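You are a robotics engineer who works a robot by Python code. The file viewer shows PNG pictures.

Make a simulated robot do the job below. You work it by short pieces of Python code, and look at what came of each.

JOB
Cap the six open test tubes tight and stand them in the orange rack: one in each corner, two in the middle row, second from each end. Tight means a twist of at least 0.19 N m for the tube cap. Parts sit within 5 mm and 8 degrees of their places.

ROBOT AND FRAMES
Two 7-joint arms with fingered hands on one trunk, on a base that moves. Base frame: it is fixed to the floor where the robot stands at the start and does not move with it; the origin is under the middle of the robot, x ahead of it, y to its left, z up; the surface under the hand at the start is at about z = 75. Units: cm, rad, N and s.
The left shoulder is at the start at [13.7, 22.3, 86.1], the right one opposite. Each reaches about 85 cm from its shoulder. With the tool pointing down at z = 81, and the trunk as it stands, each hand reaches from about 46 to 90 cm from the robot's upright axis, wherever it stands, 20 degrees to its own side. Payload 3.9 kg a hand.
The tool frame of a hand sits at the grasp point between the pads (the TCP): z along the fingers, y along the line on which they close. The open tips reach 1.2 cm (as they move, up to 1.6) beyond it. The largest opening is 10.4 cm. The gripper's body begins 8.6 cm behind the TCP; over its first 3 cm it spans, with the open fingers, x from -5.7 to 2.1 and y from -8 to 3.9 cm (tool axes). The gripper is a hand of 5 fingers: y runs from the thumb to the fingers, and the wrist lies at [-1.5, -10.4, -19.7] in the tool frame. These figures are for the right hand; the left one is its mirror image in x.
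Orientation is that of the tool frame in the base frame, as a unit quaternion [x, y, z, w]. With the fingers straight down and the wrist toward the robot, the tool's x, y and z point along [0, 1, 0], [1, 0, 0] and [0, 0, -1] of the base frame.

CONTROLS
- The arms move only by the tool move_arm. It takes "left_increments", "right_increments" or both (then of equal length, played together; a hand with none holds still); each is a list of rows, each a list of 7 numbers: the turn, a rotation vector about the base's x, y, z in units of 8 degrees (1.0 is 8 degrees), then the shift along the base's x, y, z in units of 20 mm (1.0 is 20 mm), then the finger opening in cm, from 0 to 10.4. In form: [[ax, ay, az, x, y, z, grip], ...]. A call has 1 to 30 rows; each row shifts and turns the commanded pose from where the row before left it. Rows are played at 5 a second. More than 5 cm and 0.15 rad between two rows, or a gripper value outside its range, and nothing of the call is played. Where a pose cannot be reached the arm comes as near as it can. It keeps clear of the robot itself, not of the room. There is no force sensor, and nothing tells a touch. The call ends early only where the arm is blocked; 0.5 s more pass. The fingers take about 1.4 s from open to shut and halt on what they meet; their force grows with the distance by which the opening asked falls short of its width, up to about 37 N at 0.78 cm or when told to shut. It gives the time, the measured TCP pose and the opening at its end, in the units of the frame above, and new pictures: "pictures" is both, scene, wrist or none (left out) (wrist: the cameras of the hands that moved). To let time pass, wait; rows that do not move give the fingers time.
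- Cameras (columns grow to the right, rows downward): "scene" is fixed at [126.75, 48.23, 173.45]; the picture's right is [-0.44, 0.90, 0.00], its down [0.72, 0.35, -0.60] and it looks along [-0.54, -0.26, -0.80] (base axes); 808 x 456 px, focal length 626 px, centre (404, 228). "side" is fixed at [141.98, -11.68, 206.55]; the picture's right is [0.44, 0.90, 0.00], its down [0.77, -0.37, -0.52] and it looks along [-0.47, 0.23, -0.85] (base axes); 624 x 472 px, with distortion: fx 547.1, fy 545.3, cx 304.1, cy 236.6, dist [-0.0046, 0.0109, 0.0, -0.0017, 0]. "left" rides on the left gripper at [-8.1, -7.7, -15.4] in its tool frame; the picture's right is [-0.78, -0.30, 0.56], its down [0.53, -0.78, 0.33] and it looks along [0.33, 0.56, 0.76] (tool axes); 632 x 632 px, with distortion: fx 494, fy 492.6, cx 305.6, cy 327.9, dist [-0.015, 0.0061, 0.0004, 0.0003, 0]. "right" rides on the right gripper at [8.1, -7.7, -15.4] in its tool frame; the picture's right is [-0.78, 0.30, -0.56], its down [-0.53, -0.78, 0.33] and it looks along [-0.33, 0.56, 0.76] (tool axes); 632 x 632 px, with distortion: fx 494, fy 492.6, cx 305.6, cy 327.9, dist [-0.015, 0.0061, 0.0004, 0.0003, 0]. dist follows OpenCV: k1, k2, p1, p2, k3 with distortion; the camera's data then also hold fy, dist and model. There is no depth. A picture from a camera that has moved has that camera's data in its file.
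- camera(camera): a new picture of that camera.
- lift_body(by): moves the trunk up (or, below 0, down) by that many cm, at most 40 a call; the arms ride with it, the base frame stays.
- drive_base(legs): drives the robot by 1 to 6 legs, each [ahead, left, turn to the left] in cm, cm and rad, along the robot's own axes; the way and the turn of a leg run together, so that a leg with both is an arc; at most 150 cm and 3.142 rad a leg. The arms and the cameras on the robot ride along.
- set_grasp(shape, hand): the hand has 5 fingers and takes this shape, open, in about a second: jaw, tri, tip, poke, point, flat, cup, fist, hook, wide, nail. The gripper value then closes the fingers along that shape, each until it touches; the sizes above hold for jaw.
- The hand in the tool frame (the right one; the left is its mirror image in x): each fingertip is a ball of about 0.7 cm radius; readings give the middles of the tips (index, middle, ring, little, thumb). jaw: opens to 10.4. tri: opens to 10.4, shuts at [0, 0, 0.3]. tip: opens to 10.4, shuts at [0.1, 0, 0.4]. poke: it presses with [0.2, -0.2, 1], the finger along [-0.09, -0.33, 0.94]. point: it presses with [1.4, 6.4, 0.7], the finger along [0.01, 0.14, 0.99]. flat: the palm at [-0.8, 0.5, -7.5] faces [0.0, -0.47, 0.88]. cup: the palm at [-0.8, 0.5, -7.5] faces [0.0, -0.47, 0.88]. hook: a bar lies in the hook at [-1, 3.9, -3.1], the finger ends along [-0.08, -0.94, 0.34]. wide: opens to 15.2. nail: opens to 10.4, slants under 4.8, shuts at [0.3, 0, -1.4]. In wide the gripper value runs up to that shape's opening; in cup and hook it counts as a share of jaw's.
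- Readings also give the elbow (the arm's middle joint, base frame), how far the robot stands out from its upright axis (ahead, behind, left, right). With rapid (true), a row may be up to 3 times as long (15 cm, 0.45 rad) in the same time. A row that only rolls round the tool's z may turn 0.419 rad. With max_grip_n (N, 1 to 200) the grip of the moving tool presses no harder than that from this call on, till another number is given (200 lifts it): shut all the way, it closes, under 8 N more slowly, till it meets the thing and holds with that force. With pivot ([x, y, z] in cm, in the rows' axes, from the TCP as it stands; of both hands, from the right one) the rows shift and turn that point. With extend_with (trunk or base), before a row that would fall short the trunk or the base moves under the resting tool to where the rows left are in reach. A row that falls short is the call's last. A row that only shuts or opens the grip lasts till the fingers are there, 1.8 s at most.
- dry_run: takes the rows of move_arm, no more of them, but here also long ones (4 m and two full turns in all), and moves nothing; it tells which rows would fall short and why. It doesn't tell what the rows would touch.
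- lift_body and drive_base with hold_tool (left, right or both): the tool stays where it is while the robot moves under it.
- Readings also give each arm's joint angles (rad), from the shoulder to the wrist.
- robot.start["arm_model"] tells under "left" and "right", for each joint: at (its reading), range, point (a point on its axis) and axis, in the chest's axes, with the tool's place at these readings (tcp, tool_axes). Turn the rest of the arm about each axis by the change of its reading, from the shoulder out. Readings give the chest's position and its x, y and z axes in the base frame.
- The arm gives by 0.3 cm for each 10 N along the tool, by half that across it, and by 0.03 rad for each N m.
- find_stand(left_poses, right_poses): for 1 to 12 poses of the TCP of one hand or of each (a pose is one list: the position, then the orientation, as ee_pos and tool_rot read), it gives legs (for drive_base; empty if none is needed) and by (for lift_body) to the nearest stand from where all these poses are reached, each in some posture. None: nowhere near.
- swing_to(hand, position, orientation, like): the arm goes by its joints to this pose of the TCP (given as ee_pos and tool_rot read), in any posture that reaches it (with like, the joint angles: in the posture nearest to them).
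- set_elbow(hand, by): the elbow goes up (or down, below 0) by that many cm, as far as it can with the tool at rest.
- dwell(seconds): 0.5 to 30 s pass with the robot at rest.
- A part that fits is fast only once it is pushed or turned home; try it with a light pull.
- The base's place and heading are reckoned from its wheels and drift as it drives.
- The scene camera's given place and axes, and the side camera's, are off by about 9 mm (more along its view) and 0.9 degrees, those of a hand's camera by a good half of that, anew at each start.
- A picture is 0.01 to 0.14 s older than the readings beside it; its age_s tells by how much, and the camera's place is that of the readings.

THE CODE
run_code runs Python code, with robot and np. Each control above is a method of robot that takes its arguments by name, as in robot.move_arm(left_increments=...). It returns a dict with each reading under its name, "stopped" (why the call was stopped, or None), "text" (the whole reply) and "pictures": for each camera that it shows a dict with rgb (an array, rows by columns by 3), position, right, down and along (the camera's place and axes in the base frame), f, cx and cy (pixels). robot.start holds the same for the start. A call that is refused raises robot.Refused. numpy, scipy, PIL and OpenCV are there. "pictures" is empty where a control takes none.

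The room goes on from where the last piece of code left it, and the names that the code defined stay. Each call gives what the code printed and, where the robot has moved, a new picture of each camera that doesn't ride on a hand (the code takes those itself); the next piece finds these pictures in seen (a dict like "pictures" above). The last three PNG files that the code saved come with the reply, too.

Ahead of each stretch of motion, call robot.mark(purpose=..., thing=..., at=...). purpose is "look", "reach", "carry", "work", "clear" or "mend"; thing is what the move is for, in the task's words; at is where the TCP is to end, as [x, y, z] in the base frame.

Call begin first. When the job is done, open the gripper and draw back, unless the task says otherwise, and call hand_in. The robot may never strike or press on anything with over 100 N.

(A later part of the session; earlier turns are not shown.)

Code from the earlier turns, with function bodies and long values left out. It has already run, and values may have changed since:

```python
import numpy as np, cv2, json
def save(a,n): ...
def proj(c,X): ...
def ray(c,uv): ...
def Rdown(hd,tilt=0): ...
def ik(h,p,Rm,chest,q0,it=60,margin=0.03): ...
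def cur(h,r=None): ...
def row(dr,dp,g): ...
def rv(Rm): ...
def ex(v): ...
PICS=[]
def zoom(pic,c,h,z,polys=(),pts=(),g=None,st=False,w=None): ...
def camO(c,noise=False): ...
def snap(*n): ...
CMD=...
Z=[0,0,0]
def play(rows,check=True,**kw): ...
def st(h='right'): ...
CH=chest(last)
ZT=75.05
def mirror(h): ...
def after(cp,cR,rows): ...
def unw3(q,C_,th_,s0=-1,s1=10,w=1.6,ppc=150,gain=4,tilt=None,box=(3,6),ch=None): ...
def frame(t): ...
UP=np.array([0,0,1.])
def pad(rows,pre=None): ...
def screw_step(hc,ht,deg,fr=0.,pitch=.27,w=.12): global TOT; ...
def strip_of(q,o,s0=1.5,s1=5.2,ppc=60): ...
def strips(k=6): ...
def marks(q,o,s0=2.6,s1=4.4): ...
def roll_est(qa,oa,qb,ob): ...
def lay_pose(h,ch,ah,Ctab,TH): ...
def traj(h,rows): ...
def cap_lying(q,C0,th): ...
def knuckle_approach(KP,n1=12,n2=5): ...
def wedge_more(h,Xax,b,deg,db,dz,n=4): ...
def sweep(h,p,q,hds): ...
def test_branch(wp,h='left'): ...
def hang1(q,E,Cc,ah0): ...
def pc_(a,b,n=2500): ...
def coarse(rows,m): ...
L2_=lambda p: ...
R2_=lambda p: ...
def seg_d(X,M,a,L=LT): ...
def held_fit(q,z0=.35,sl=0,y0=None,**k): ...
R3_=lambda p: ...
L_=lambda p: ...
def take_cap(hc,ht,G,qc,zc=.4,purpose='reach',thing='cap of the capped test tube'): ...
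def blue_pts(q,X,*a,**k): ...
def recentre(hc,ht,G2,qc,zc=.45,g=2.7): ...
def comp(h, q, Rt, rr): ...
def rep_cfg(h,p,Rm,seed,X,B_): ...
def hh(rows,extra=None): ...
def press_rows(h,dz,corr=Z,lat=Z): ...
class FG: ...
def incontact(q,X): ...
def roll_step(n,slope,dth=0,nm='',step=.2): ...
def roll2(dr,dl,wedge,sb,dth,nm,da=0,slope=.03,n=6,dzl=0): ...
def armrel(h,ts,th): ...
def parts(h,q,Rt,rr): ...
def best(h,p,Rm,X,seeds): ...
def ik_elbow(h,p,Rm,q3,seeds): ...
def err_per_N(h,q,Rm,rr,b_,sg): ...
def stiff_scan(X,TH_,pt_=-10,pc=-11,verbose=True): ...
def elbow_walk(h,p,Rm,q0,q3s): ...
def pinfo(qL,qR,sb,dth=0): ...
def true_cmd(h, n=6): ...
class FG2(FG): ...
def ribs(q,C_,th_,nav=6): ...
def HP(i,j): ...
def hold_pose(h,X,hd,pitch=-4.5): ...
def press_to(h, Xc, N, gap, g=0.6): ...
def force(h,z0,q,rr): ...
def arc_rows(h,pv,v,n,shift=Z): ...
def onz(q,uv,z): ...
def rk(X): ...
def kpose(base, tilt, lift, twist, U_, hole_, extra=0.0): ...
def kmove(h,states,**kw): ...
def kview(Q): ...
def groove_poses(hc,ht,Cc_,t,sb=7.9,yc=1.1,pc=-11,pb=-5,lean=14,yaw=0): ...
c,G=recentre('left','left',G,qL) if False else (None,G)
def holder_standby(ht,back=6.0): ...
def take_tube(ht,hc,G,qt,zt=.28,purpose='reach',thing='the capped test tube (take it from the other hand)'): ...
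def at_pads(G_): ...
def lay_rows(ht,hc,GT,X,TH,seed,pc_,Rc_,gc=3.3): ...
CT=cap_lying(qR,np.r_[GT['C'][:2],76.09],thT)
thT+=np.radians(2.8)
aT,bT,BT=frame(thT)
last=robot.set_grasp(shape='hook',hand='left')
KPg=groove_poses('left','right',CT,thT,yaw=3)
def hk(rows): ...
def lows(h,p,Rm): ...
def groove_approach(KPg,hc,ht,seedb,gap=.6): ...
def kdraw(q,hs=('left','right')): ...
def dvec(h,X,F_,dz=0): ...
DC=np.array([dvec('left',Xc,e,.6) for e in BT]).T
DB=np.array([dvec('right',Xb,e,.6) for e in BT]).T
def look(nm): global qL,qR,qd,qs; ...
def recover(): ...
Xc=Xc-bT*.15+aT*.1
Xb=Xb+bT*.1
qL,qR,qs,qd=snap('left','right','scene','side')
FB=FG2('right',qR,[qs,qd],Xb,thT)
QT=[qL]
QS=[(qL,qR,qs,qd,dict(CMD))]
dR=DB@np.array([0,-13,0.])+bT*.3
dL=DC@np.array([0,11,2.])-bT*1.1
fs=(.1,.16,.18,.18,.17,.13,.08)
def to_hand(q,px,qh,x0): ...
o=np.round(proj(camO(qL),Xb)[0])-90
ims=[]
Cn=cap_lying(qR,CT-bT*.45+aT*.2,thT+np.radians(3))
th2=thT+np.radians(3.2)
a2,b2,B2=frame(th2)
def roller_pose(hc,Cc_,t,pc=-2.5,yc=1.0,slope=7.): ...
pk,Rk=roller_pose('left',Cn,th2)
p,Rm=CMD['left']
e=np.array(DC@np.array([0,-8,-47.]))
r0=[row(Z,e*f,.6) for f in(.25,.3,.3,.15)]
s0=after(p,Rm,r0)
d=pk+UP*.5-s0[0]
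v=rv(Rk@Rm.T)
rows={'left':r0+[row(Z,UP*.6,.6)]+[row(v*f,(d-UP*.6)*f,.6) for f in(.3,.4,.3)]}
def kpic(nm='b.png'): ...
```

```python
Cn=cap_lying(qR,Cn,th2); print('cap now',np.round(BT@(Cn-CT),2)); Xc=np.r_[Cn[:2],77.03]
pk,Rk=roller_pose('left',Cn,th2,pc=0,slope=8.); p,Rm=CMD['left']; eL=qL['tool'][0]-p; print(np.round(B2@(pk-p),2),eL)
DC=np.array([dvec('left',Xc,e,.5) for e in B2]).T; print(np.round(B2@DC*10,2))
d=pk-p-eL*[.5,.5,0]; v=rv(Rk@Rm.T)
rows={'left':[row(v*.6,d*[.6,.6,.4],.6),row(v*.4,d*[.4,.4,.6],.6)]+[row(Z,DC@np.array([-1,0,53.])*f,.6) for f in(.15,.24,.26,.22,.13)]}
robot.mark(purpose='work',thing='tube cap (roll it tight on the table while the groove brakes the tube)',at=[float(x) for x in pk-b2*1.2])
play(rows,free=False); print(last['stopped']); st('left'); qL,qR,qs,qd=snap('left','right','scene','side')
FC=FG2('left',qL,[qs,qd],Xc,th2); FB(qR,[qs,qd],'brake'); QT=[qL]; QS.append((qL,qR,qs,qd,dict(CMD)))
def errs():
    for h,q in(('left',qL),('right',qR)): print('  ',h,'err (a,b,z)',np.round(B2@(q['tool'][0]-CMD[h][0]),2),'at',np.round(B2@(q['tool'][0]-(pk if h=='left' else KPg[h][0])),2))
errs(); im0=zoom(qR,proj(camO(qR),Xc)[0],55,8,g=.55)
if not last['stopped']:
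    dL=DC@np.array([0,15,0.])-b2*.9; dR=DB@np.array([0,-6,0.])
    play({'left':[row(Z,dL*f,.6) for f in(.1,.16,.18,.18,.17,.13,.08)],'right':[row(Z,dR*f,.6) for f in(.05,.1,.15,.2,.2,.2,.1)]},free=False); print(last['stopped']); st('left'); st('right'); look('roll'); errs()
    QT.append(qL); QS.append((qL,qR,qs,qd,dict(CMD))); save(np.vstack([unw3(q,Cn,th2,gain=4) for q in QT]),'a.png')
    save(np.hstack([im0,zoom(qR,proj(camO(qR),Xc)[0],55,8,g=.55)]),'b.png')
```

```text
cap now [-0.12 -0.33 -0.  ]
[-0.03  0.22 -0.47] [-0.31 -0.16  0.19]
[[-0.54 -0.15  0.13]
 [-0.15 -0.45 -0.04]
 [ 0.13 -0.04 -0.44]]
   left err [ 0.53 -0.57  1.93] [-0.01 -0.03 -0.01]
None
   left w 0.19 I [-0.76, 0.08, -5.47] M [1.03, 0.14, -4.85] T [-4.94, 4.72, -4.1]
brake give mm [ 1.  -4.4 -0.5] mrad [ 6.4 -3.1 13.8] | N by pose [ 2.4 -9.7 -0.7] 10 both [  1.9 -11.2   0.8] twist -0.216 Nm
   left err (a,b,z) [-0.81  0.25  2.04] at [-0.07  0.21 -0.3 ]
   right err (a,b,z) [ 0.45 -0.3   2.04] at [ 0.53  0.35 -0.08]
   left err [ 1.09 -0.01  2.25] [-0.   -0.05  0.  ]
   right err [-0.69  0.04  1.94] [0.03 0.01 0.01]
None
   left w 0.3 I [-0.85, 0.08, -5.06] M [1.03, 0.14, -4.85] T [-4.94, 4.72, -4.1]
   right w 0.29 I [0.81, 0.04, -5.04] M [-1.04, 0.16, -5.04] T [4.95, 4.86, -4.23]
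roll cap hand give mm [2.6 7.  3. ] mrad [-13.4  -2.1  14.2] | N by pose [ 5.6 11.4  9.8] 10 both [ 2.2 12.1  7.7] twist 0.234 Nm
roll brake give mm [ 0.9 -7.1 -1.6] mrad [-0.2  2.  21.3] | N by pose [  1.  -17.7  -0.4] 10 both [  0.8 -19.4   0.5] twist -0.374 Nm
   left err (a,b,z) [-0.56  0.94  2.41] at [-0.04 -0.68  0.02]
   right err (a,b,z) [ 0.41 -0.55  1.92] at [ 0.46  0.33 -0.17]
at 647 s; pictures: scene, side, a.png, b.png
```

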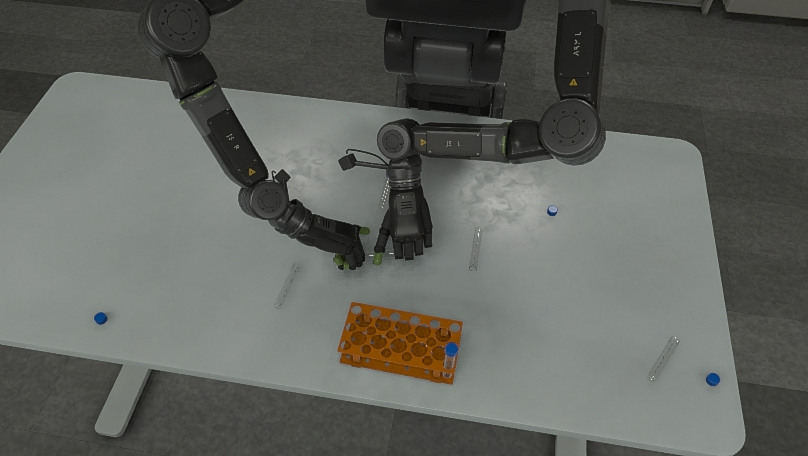

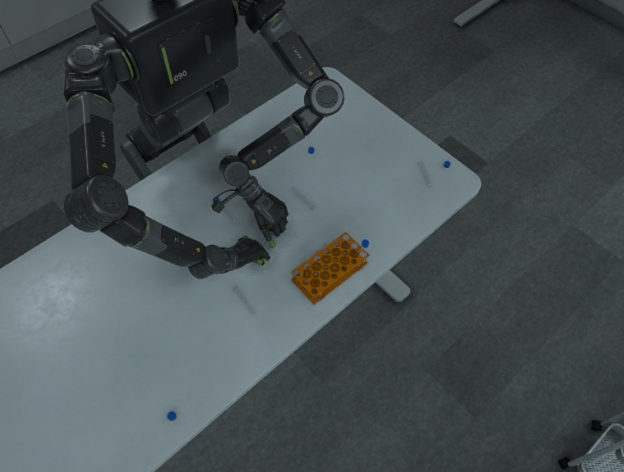

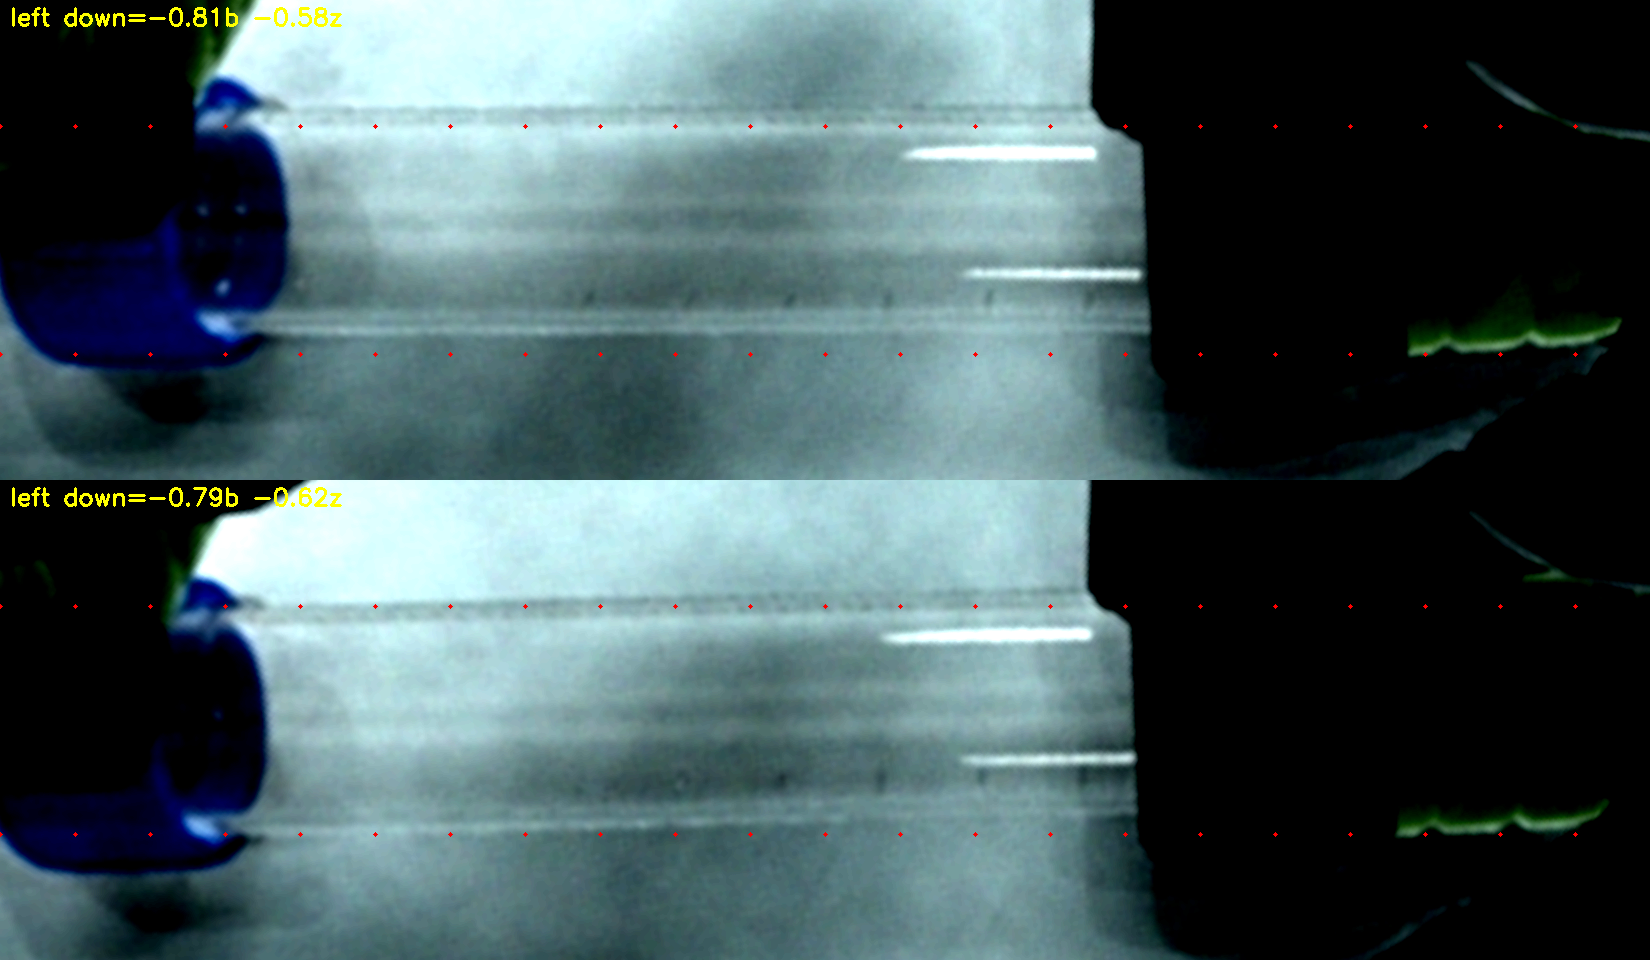

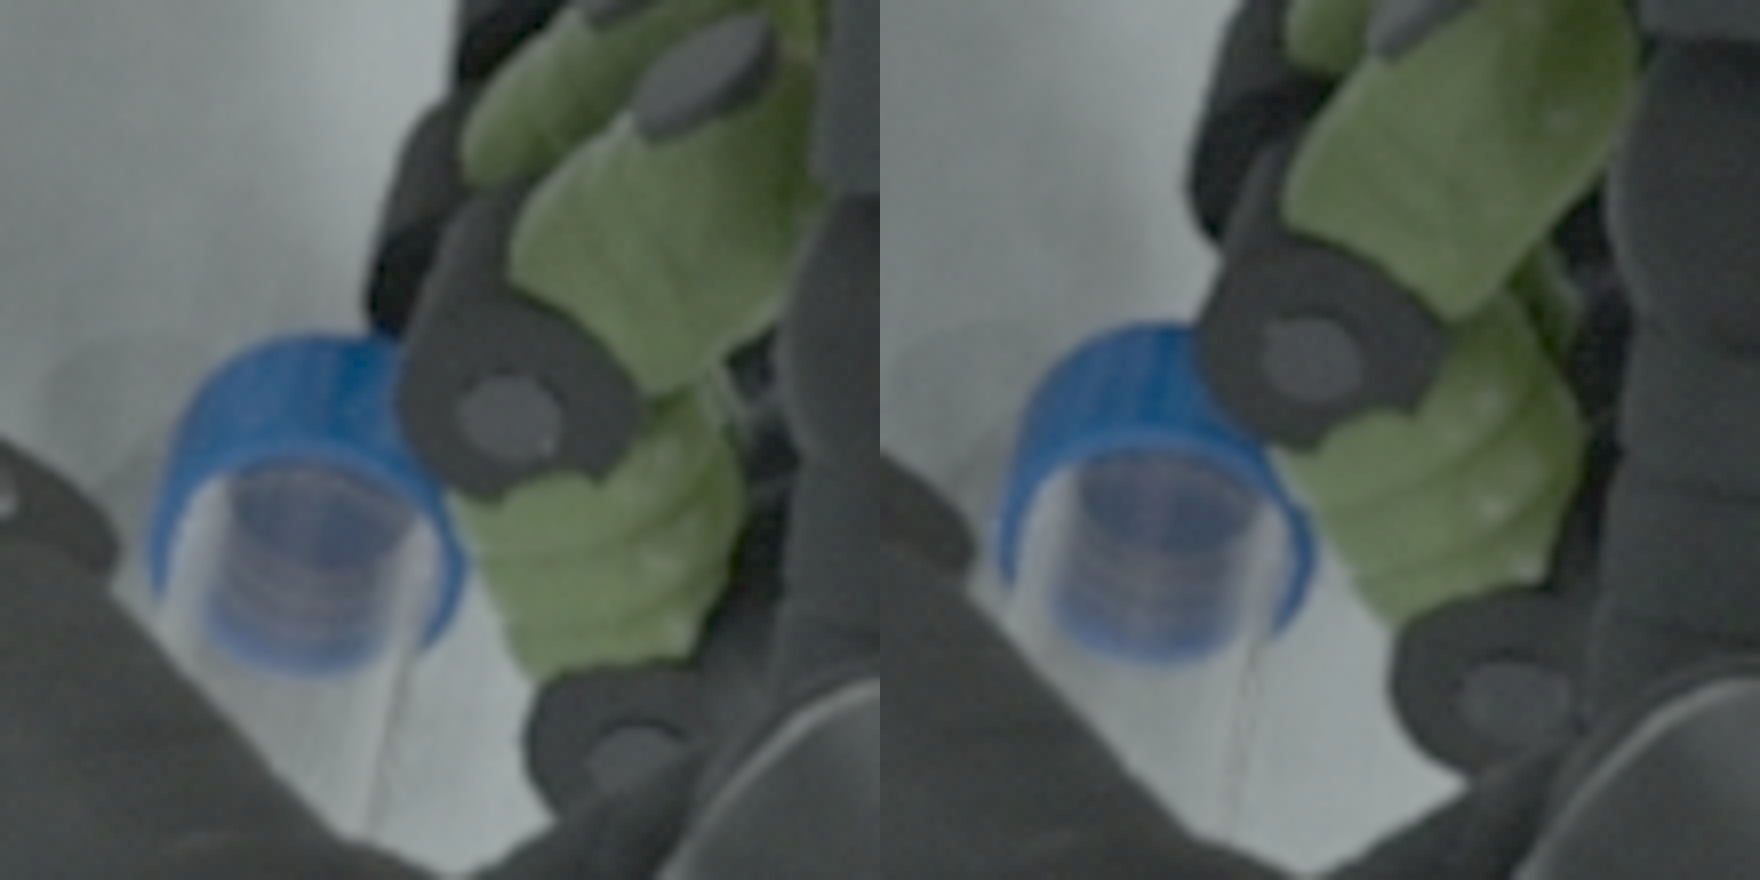

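```python
dL=-b2*.9+UP*.2
play({'left':[row(Z,dL*f+UP*u,.6) for f,u in((.15,.05),(.22,.02),(.25,0),(.22,-.03),(.16,-.04))]},free=False); print(last['stopped']); st('left'); st('right'); look('roll 2'); errs()
QT.append(qL); QS.append((qL,qR,qs,qd,dict(CMD))); save(np.vstack([unw3(q,Cn,th2,gain=4) for q in QT]),'a.png')
save(np.hstack([zoom(S_[1],proj(camO(S_[1]),Xc)[0],55,8,g=.55) for S_ in QS[-2:]]),'b.png')
for S_ in QS[-3:]: print(np.round(B2@(cap_lying(S_[1],Cn,th2)-Cn),2))
```

```text
left err [ 0.7  -0.1   1.94] [-0.   -0.04  0.  ]
None
   left w 0.28 I [-0.7, 0.24, -5.15] M [1.03, 0.14, -4.85] T [-4.94, 4.72, -4.1]
   right w 0.29 I [0.7, 0.12, -5.08] M [-1.05, 0.04, -5.01] T [4.95, 4.86, -4.23]
roll 2 cap hand give mm [2.6 3.4 0.4] mrad [-11.2  -1.8  11.2] | N by pose [6.3 3.8 4.7] 9 both [2.2 6.7 2.1] twist 0.130 Nm
roll 2 brake give mm [ 1.9 -5.9 -1.6] mrad [ 3.   4.3 23.2] | N by pose [  2.8 -16.3   0.5] 10 both [  1.9 -16.8  -0.3] twist -0.325 Nm
   left err (a,b,z) [-0.47  0.57  2.08] at [ 0.05 -1.95 -0.12]
   right err (a,b,z) [ 0.5  -0.36  1.95] at [ 0.56  0.52 -0.14]
[ 0.   0.1 -0. ]
[-0.17 -0.15 -0.  ]
[ 0.02 -1.04 -0.  ]
at 649 s; pictures: scene, side, a.png, b.png
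```

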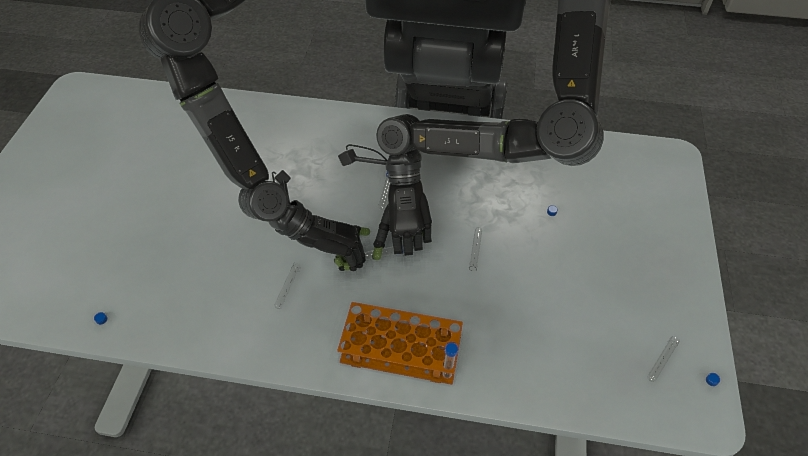

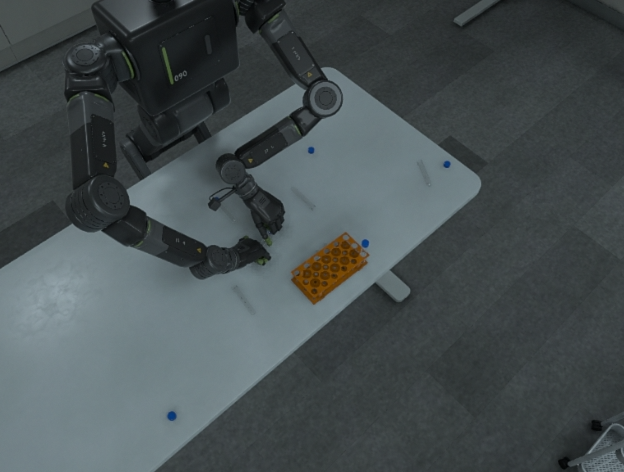

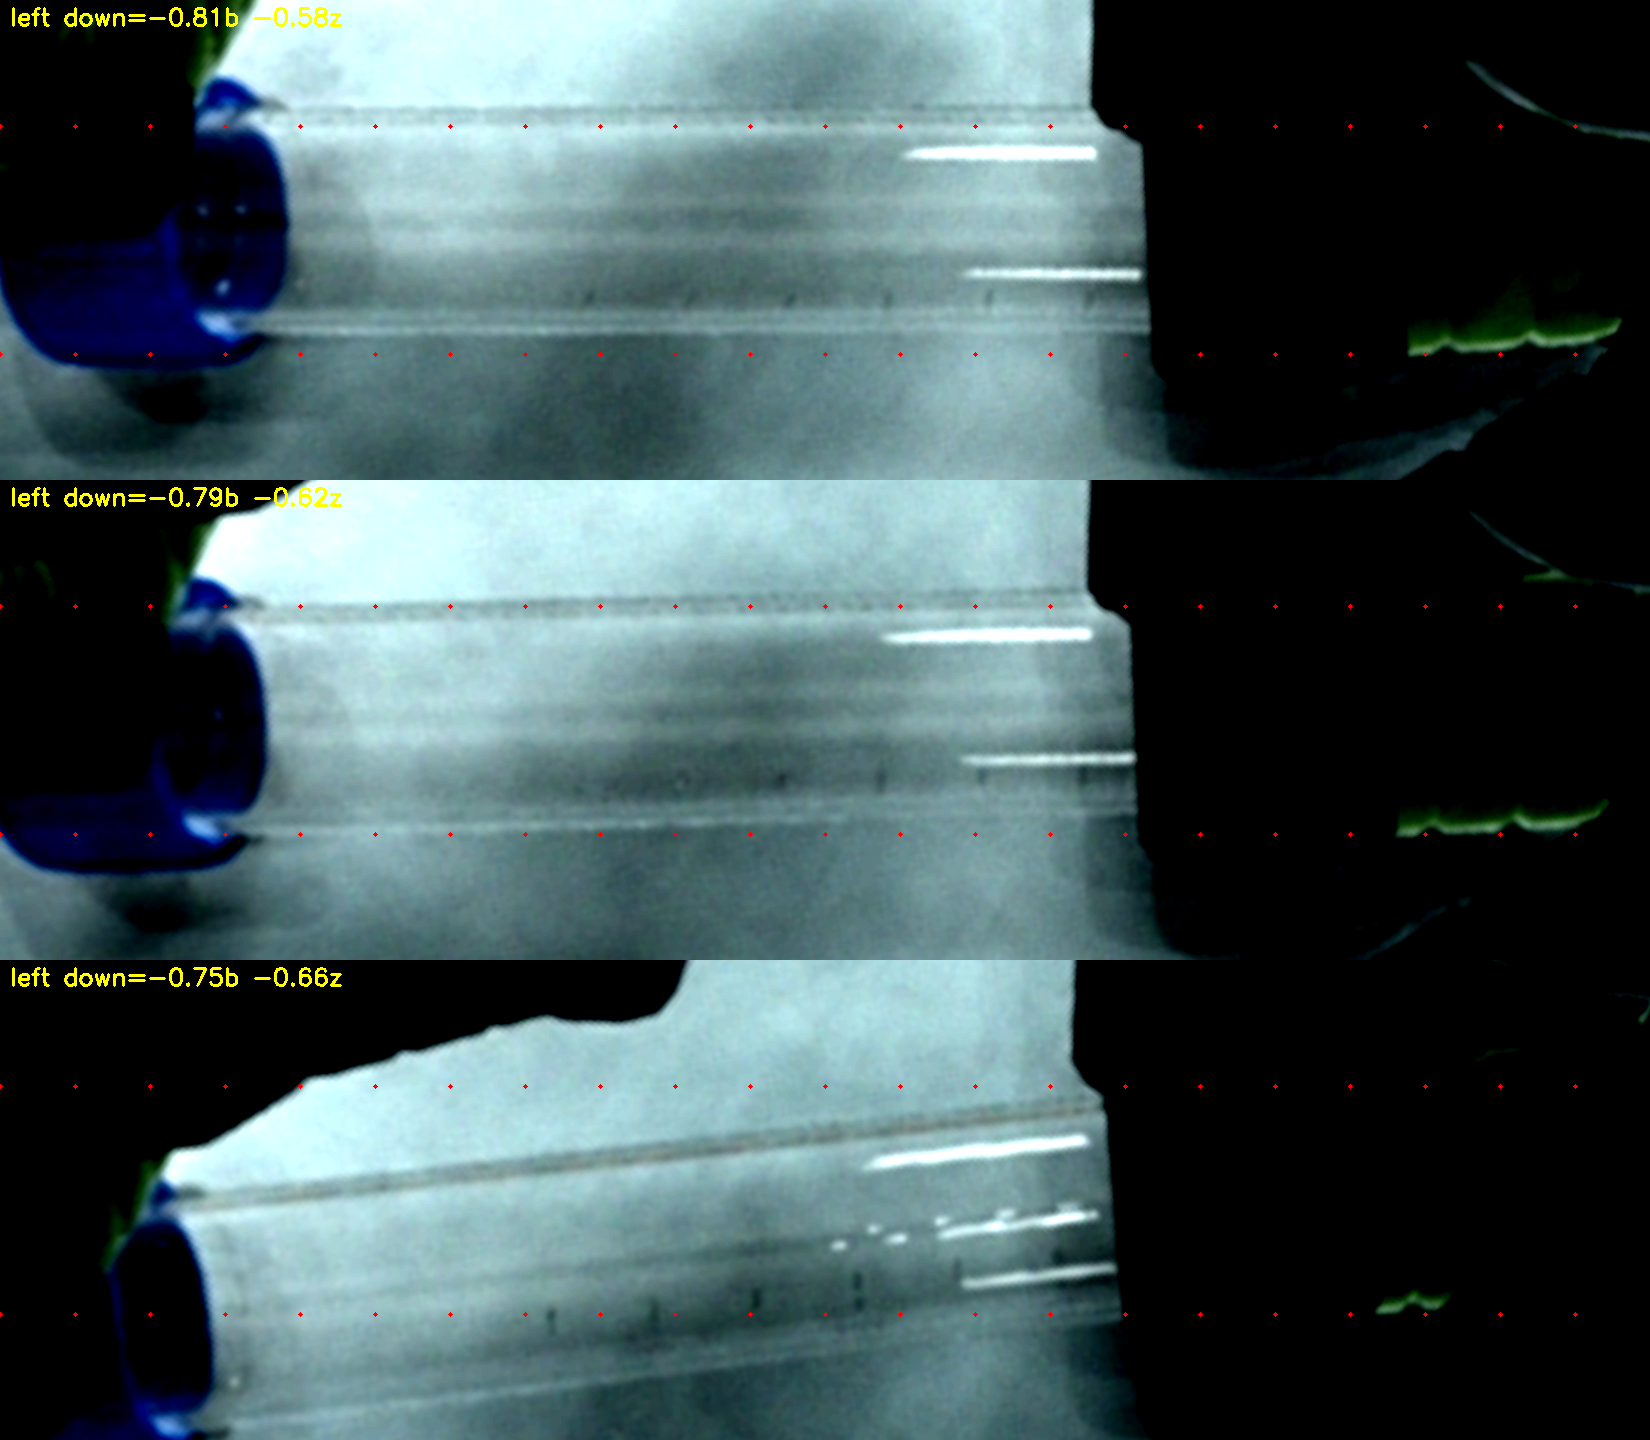

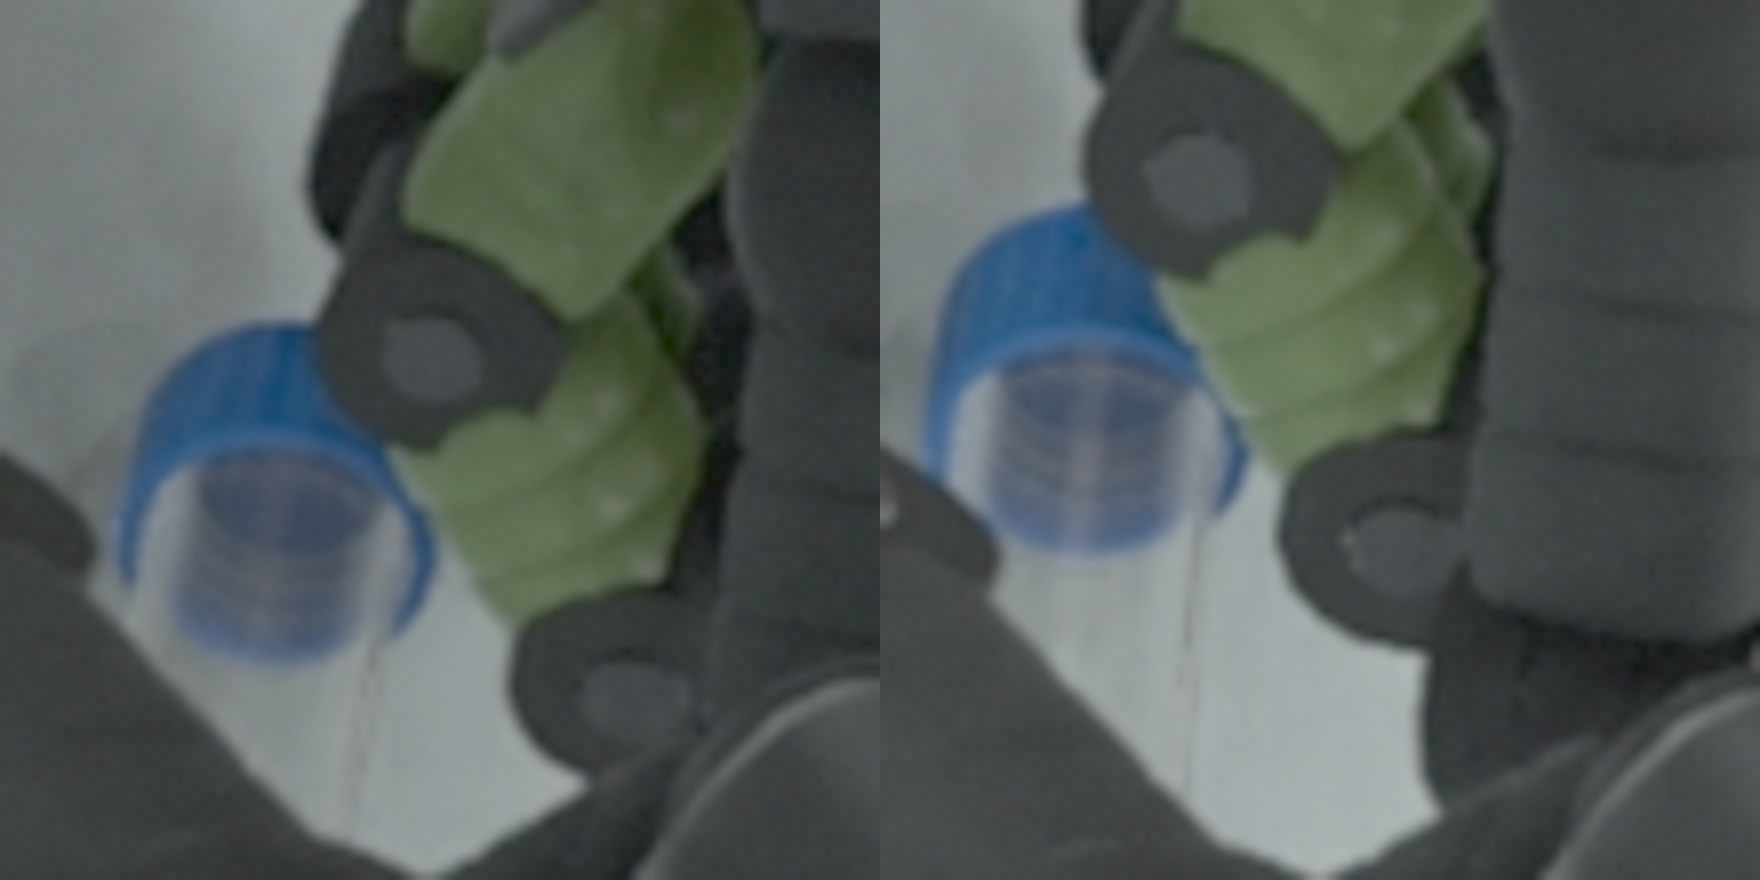

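```python
def unload(hs=('left','right'),lift=.6,n=4):
    rows={}
    for h in hs:
        q=qL if h=='left' else qR; e=q['tool'][0]-CMD[h][0]; lat=np.r_[e[:2],0]; ez=UP*e[2]
        rows[h]=[row(Z,lat*fl+ez*fz,.6) for fl,fz in((.35,.1),(.3,.25),(.2,.33),(.15,.32))]+[row(Z,UP*(lift+.15),.6)]
    return rows
robot.mark(purpose='mend',thing='tube cap (set both knuckles anew for a firmer pass)',at=[float(x) for x in qR['tool'][0]+UP*.7])
play(unload(),free=False); qL,qR=snap('left','right')
th3=th2+np.radians(6.5); C3l=cap_lying(qL,Cn-b2*.9,th3); C3r=cap_lying(qR,Cn-b2*.9,th3); print(C3l,C3r)
C3=(C3l+C3r)/2
save(np.vstack([unw3(qL,C3l,th3,gain=3),unw3(qR,C3r,th3,gain=3)]),'a.png'); save(np.hstack([zoom(qL,proj(camO(qL),Xb)[0],88,5,g=.55),zoom(qR,proj(camO(qR),C3)[0],55,8,g=.55)]),'b.png')
for h,q in(('left',qL),('right',qR)): print(h,np.round(q['tool'][0]-CMD[h][0],2),np.round(np.degrees(rv(q['tool'][1]@CMD[h][1].T)),1))
```

```text
left err [-0.09 -0.06 -0.14] [ 0.    0.01 -0.  ]
   right err [ 0.   -0.1   0.12] [-0.01 -0.   -0.  ]
[65.41 17.42 76.09] [65.45 17.32 76.09]
left [-0.02  0.   -0.01] [ 0.1  0.4 -0.2]
right [-0.05 -0.09  0.13] [-0.8 -0.2 -0.2]
at 651 s; pictures: scene, side, a.png, b.png
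```

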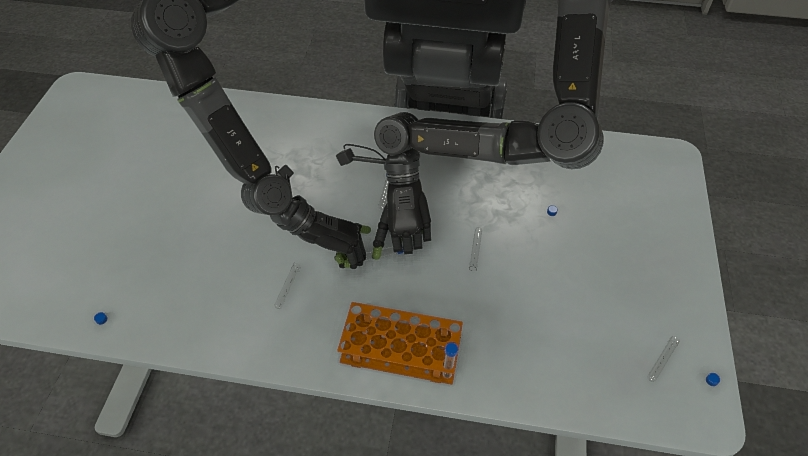

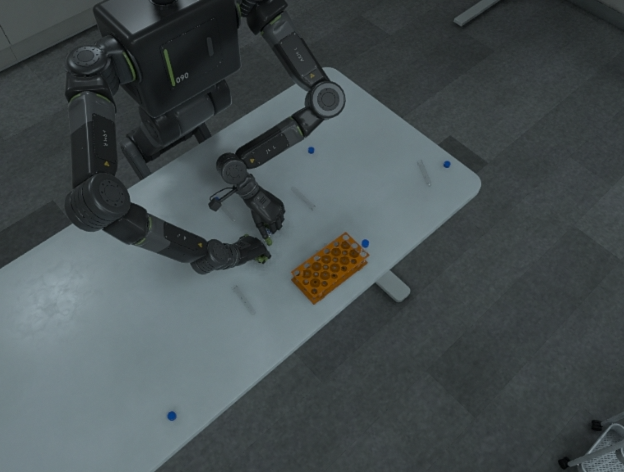

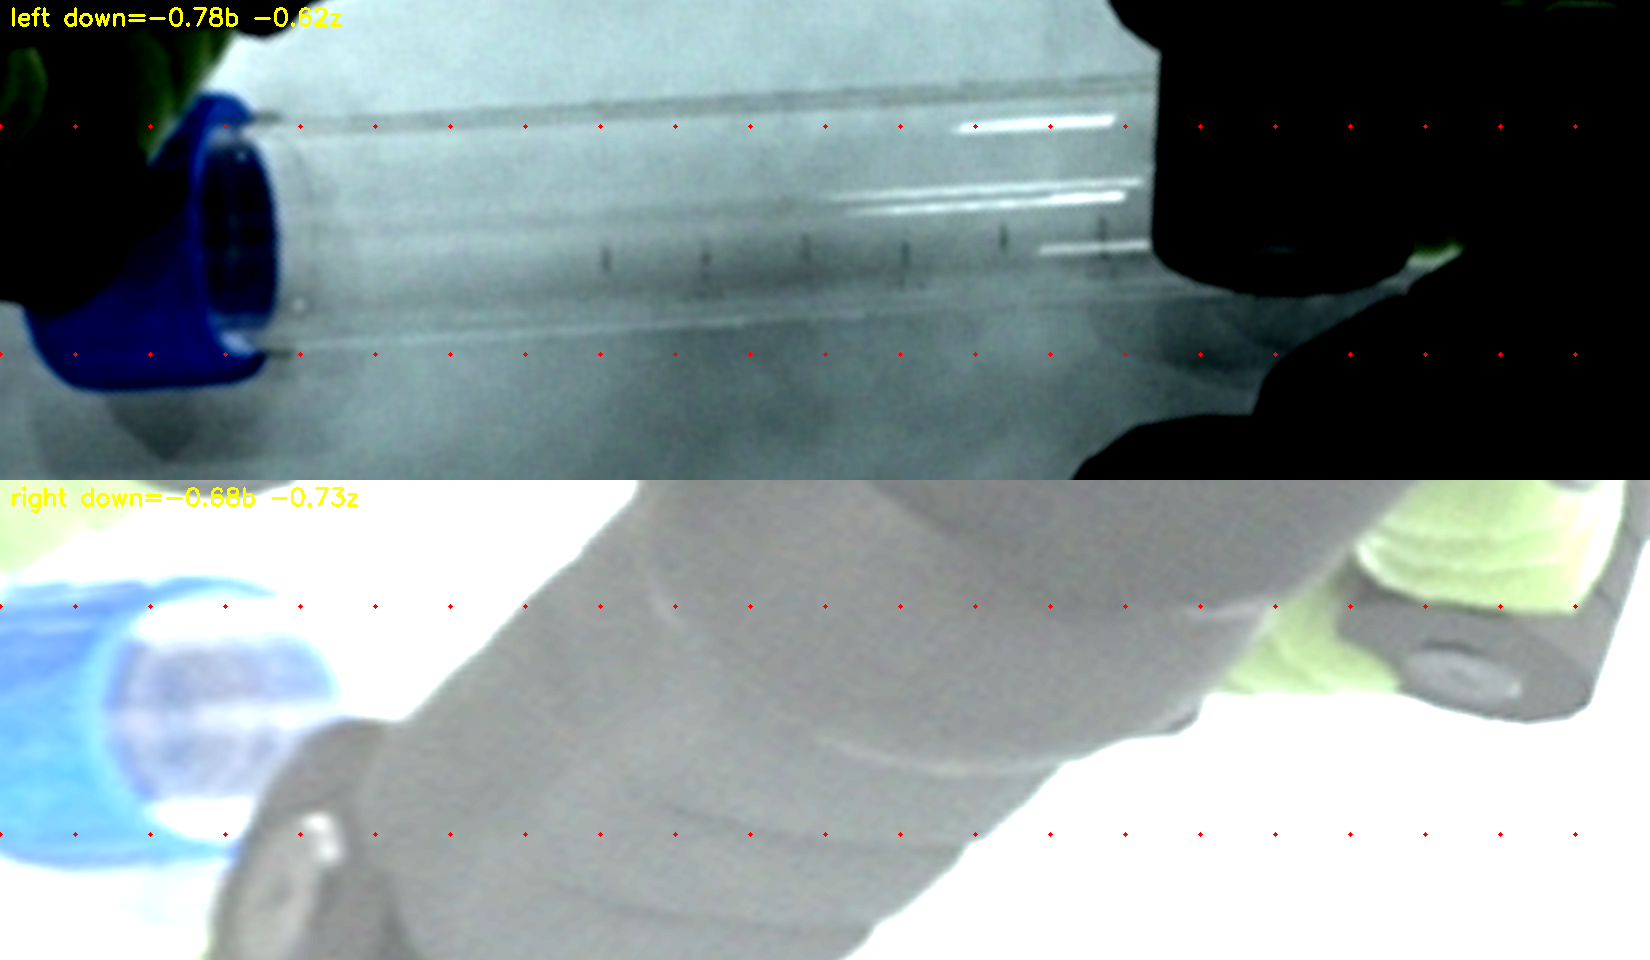

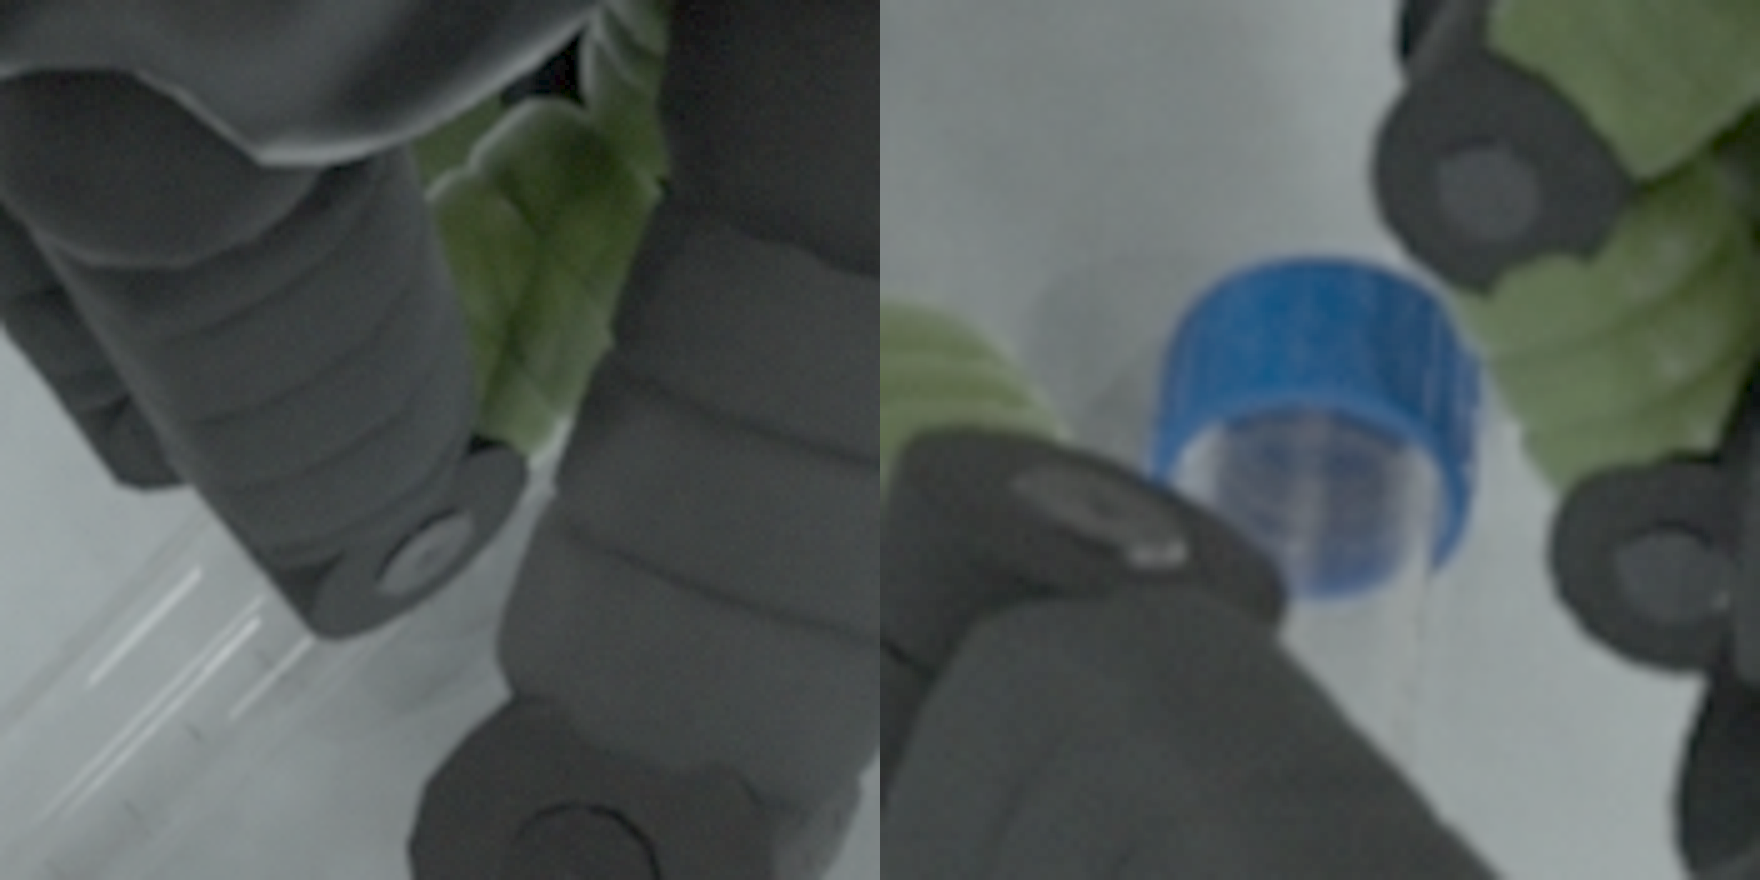

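```python
class Tight:
    def __init__(s,hc,ht,C,th,lean=17,sb=8.3,pc=-1,yc=1.25,yaw=2):
        s.hc,s.ht,s.C,s.th=hc,ht,np.array(C),th; s.a,s.b,s.B=frame(th)
        s.K=np.array([.12,3.25,-2.0] if ht=='right' else [-2.15,3.25,-2.0])*mirror(ht)
        s.P={ht:groove_poses(hc,ht,C,th,sb=sb,lean=lean,yaw=yaw)[ht],hc:roller_pose(hc,C,th+np.radians(yaw),pc=pc,yc=yc,slope=8. if hc=='left' else 8.)}
        s.X={hc:np.r_[s.C[:2],77.03],ht:np.r_[(s.C-s.a*sb)[:2],76.45]}; s.S=[]
    def snap(s):
        o=dict(zip(('left','right','scene','side'),snap('left','right','scene','side'))); o['cmd']=dict(CMD); s.S.append(o); s.q=o; return o
    def D(s,h):
        p,Rm=s.P[h]; r_=s.X[h]-p; C_=comp(h,last[h+'_joint angles'],Rm,r_)
        return np.array([-(e[:3]/10+np.cross(e[3:]/1e3,r_)) for e in (C_@s.B.T).T]).T
    def errs(s,nm=''):
        for h in(s.hc,s.ht):
            p,Rm=s.q[h]['tool']; e=p-CMD[h][0]; w=rv(Rm@CMD[h][1].T); ec=e+np.cross(w,s.X[h]-p); F_=np.linalg.solve(-s.D(h),ec)
            print('  %s %-5s err'%(nm,h),np.round(s.B@e,2),'mrad',np.round(s.B@w*1e3),'force (a,b,z)',np.round(F_),'at',np.round(s.B@(p-s.P[h][0]),2),'tips',last[h+'_fingertips'][:3])
    def press(s,Nc=53,Nb=54,ea=-.3,pre=2):
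        rows={}
        for h,N,x in((s.hc,Nc,0),(s.ht,Nb,ea)):
            p,Rm=CMD[h]; pk,Rk=s.P[h]; v=rv(Rk@Rm.T); d=pk-p-s.hov[h]*[.5,.5,0]; n=max(pre,int(np.ceil(np.linalg.norm(v)/.07)))
            r0=[row(v/n,d*[1,1,0]/n,.6) for i in range(n)]; r0[-1]=row(v/n,d*[1,1,0]/n+UP*d[2]*.3,.6)
            dd=s.D(h)@np.array([0,0,N])+s.a*x
            rows[h]=r0+[row(Z,UP*d[2]*.7,.6)]+[row(Z,dd*f,.6) for f in(.15,.24,.26,.22,.13)]
        n=max(len(r) for r in rows.values()); rows=pad(rows,{h:n-len(r) for h,r in rows.items()}); print(hk(rows).min())
        robot.mark(purpose='work',thing='tube cap (press the tube and the cap onto the table)',at=[float(v) for v in s.P[s.ht][0]])
        play(rows,free=False,max_grip_n=200); s.snap(); s.errs('pressed')
    def roll(s,Fb=19,Fc=15,db=.25,dc=.9,turn=10,uc=0,ub=0):
        p,Rm=CMD[s.ht]; wb=s.D(s.ht)@np.array([0,-Fb,0.])+UP*ub; wc=s.D(s.hc)@np.array([0,Fc,0.])+UP*uc
        f1=(.25,.35,.3,.1,0,0,0,0,0) if Fb else (0,)*6; f2=(0,0,.06,.16,.2,.2,.18,.13,.07) if Fb else (.1,.2,.22,.22,.17,.09)
        if not Fb: f1=f2
        rb_=[];rc_=[]
        for x,y in zip(f1,f2):
            v=s.a*np.radians(turn)*y; R2=ex(v)@Rm; rb_.append(row(v,wb*x+s.b*db*y+(Rm-R2)@s.K,.6)); Rm=R2; rc_.append(row(Z,wc*x-s.b*dc*y,.6))
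        robot.mark(purpose='work',thing='tube cap (roll it tight on the table while the knuckle groove brakes the tube)',at=[float(v) for v in CMD[s.hc][0]+wc-s.b*dc])
        play({s.ht:rb_,s.hc:rc_},free=False); s.snap(); s.errs('rolled')
    def pics(s,n=3):
        S_=s.S[-n:]; save(np.vstack([unw3(o[s.hc],s.C,s.th,gain=4,w=1.7) for o in S_]),'a.png')
        save(np.hstack([zoom(o[s.ht],proj(camO(o[s.ht]),s.X[s.hc])[0],55,6,g=.55) for o in S_]),'b.png')
    def off(s,lift=.6):
        rows={}
        for h in(s.hc,s.ht):
            e=s.q[h]['tool'][0]-CMD[h][0]; lat=np.r_[e[:2],0]; ez=UP*e[2]
            rows[h]=[row(Z,lat*fl+ez*fz,.6) for fl,fz in((.35,.1),(.3,.25),(.2,.33),(.15,.32))]+[row(Z,UP*(lift+.15),.6)]
        return rows
TT=Tight('left','right',C3,th3+np.radians(3.9),yaw=0); TT.hov={'left':qL['tool'][0]-CMD['left'][0],'right':qR['tool'][0]-CMD['right'][0]}
for h in TT.P: print(h,np.round(TT.B@(TT.P[h][0]-CMD[h][0]),2),np.round(np.degrees(rv(TT.P[h][1]@CMD[h][1].T)),1),lows(h,*TT.P[h])[[0,1,4,5,10]],np.round(ik(h,*TT.P[h],CH,last[h+'_joint angles'])[0],2)); print(np.round(TT.B@TT.D(h)*10,2))
```

```text
right [-0.71  0.68 -0.57] [ 1.7 -2.5 10.6] [1.1 1.3 1.4 1.7 0.8] [ 1.45  0.55 -2.4   1.39 -0.09  0.55  0.64]
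[[-0.47 -0.01 -0.  ]
 [-0.01 -0.39 -0.05]
 [-0.   -0.05 -0.43]]
left [-0.21  0.6  -0.62] [ 0.6 -0.8 10.3] [1.7 1.5 2.2 2.1 2.3] [ 0.95  0.08 -1.8   1.63  0.37 -1.78  2.1 ]
[[-0.48 -0.14  0.14]
 [-0.14 -0.5  -0.02]
 [ 0.14 -0.02 -0.43]]
at 651 s; pictures: none, as the robot has not moved
```

```python
TT.press(pre=3); TT.pics()
```

```text
1.6
   left err [ 0.59 -0.57  2.08] [-0.   -0.03 -0.  ]
   right err [-0.13  0.42  2.13] [ 0.02  0.01 -0.01]
  pressed left  err [-0.79  0.14  2.05] mrad [-20. -25.  -4.] force (a,b,z) [-1.  0. 48.] at [-0.07  0.05 -0.24] tips [[-0.79, 0.2, -5.48], [1.03, 0.14, -4.85], [2.77, -0.24, -5.42]]
  pressed right err [0.37 0.19 2.06] mrad [-2. 24. -7.] force (a,b,z) [ 5. -4. 49.] at [ 0.06 -0.06 -0.23] tips [[0.72, 0.19, -5.24], [-0.87, 0.22, -4.95], [-2.74, -0.15, -5.29]]
at 653 s; pictures: scene, side, a.png, b.png
```

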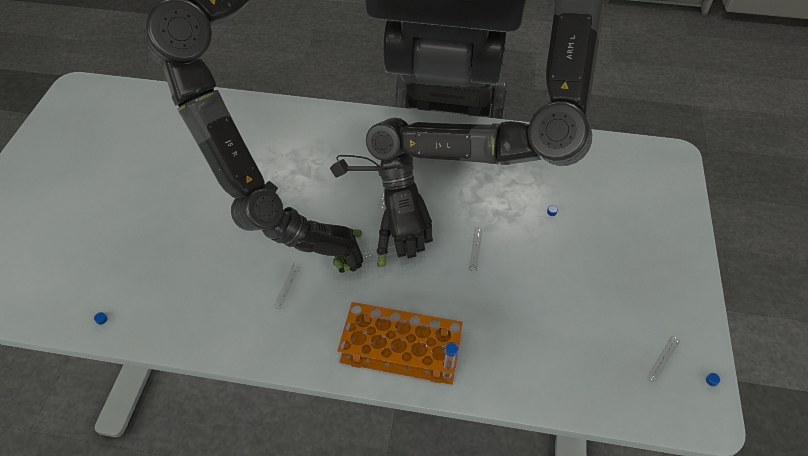

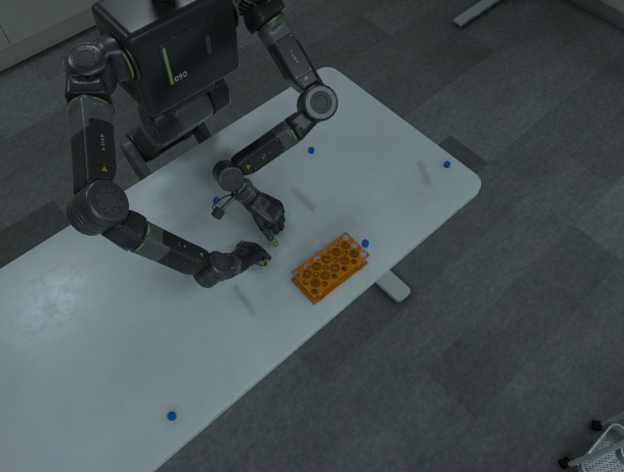

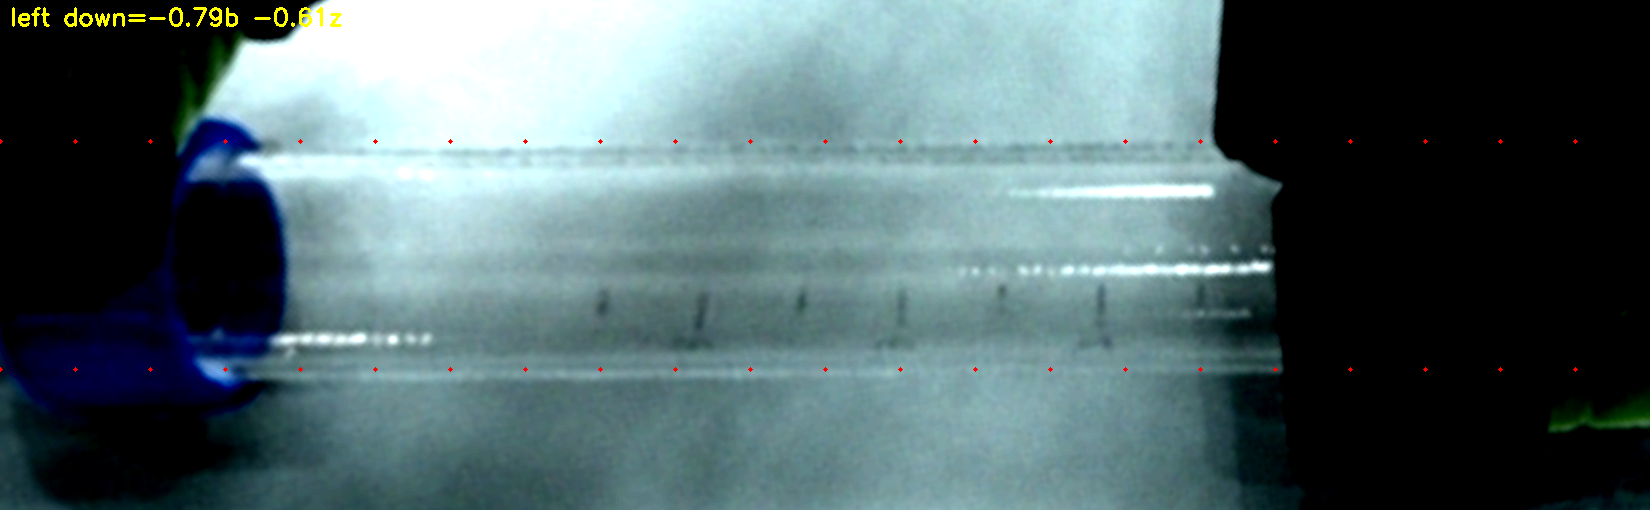

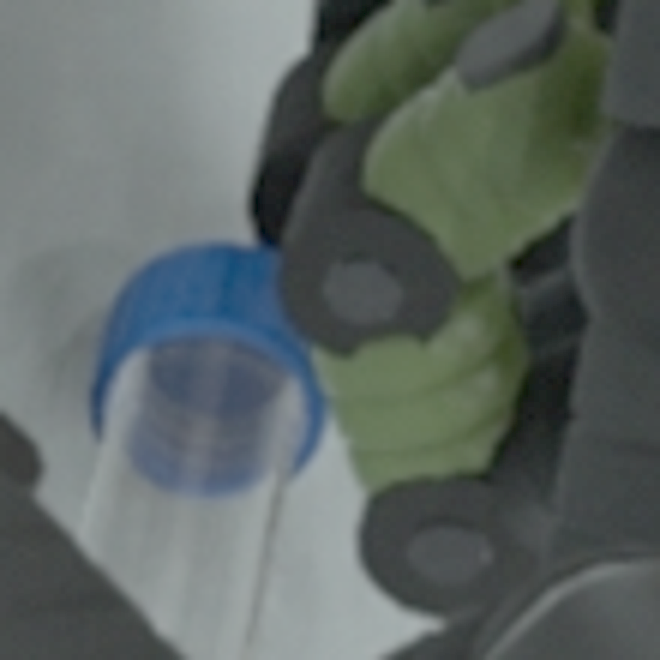

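```python
TT.roll(Fb=16,db=.2); print(last['stopped']); TT.pics()
```

```text
right err [-0.71  0.05  1.97] [0.03 0.02 0.01]
   left err [ 0.94 -0.03  2.29] [ 0.   -0.04  0.01]
  rolled left  err [-0.58  0.74  2.3 ] mrad [-32. -28.   8.] force (a,b,z) [ 2. 11. 55.] at [-0.09 -1.01 -0.01] tips [[-0.85, 0.02, -5.27], [1.03, 0.14, -4.85], [2.77, -0.24, -5.42]]
  rolled right err [ 0.45 -0.46  2.04] mrad [-6. 37. 15.] force (a,b,z) [  6. -21.  50.] at [ 0.2  -0.23 -0.26] tips [[0.79, 0.08, -5.27], [-1.0, 0.08, -4.88], [-2.74, -0.15, -5.29]]
None
at 656 s; pictures: scene, side, a.png, b.png
```

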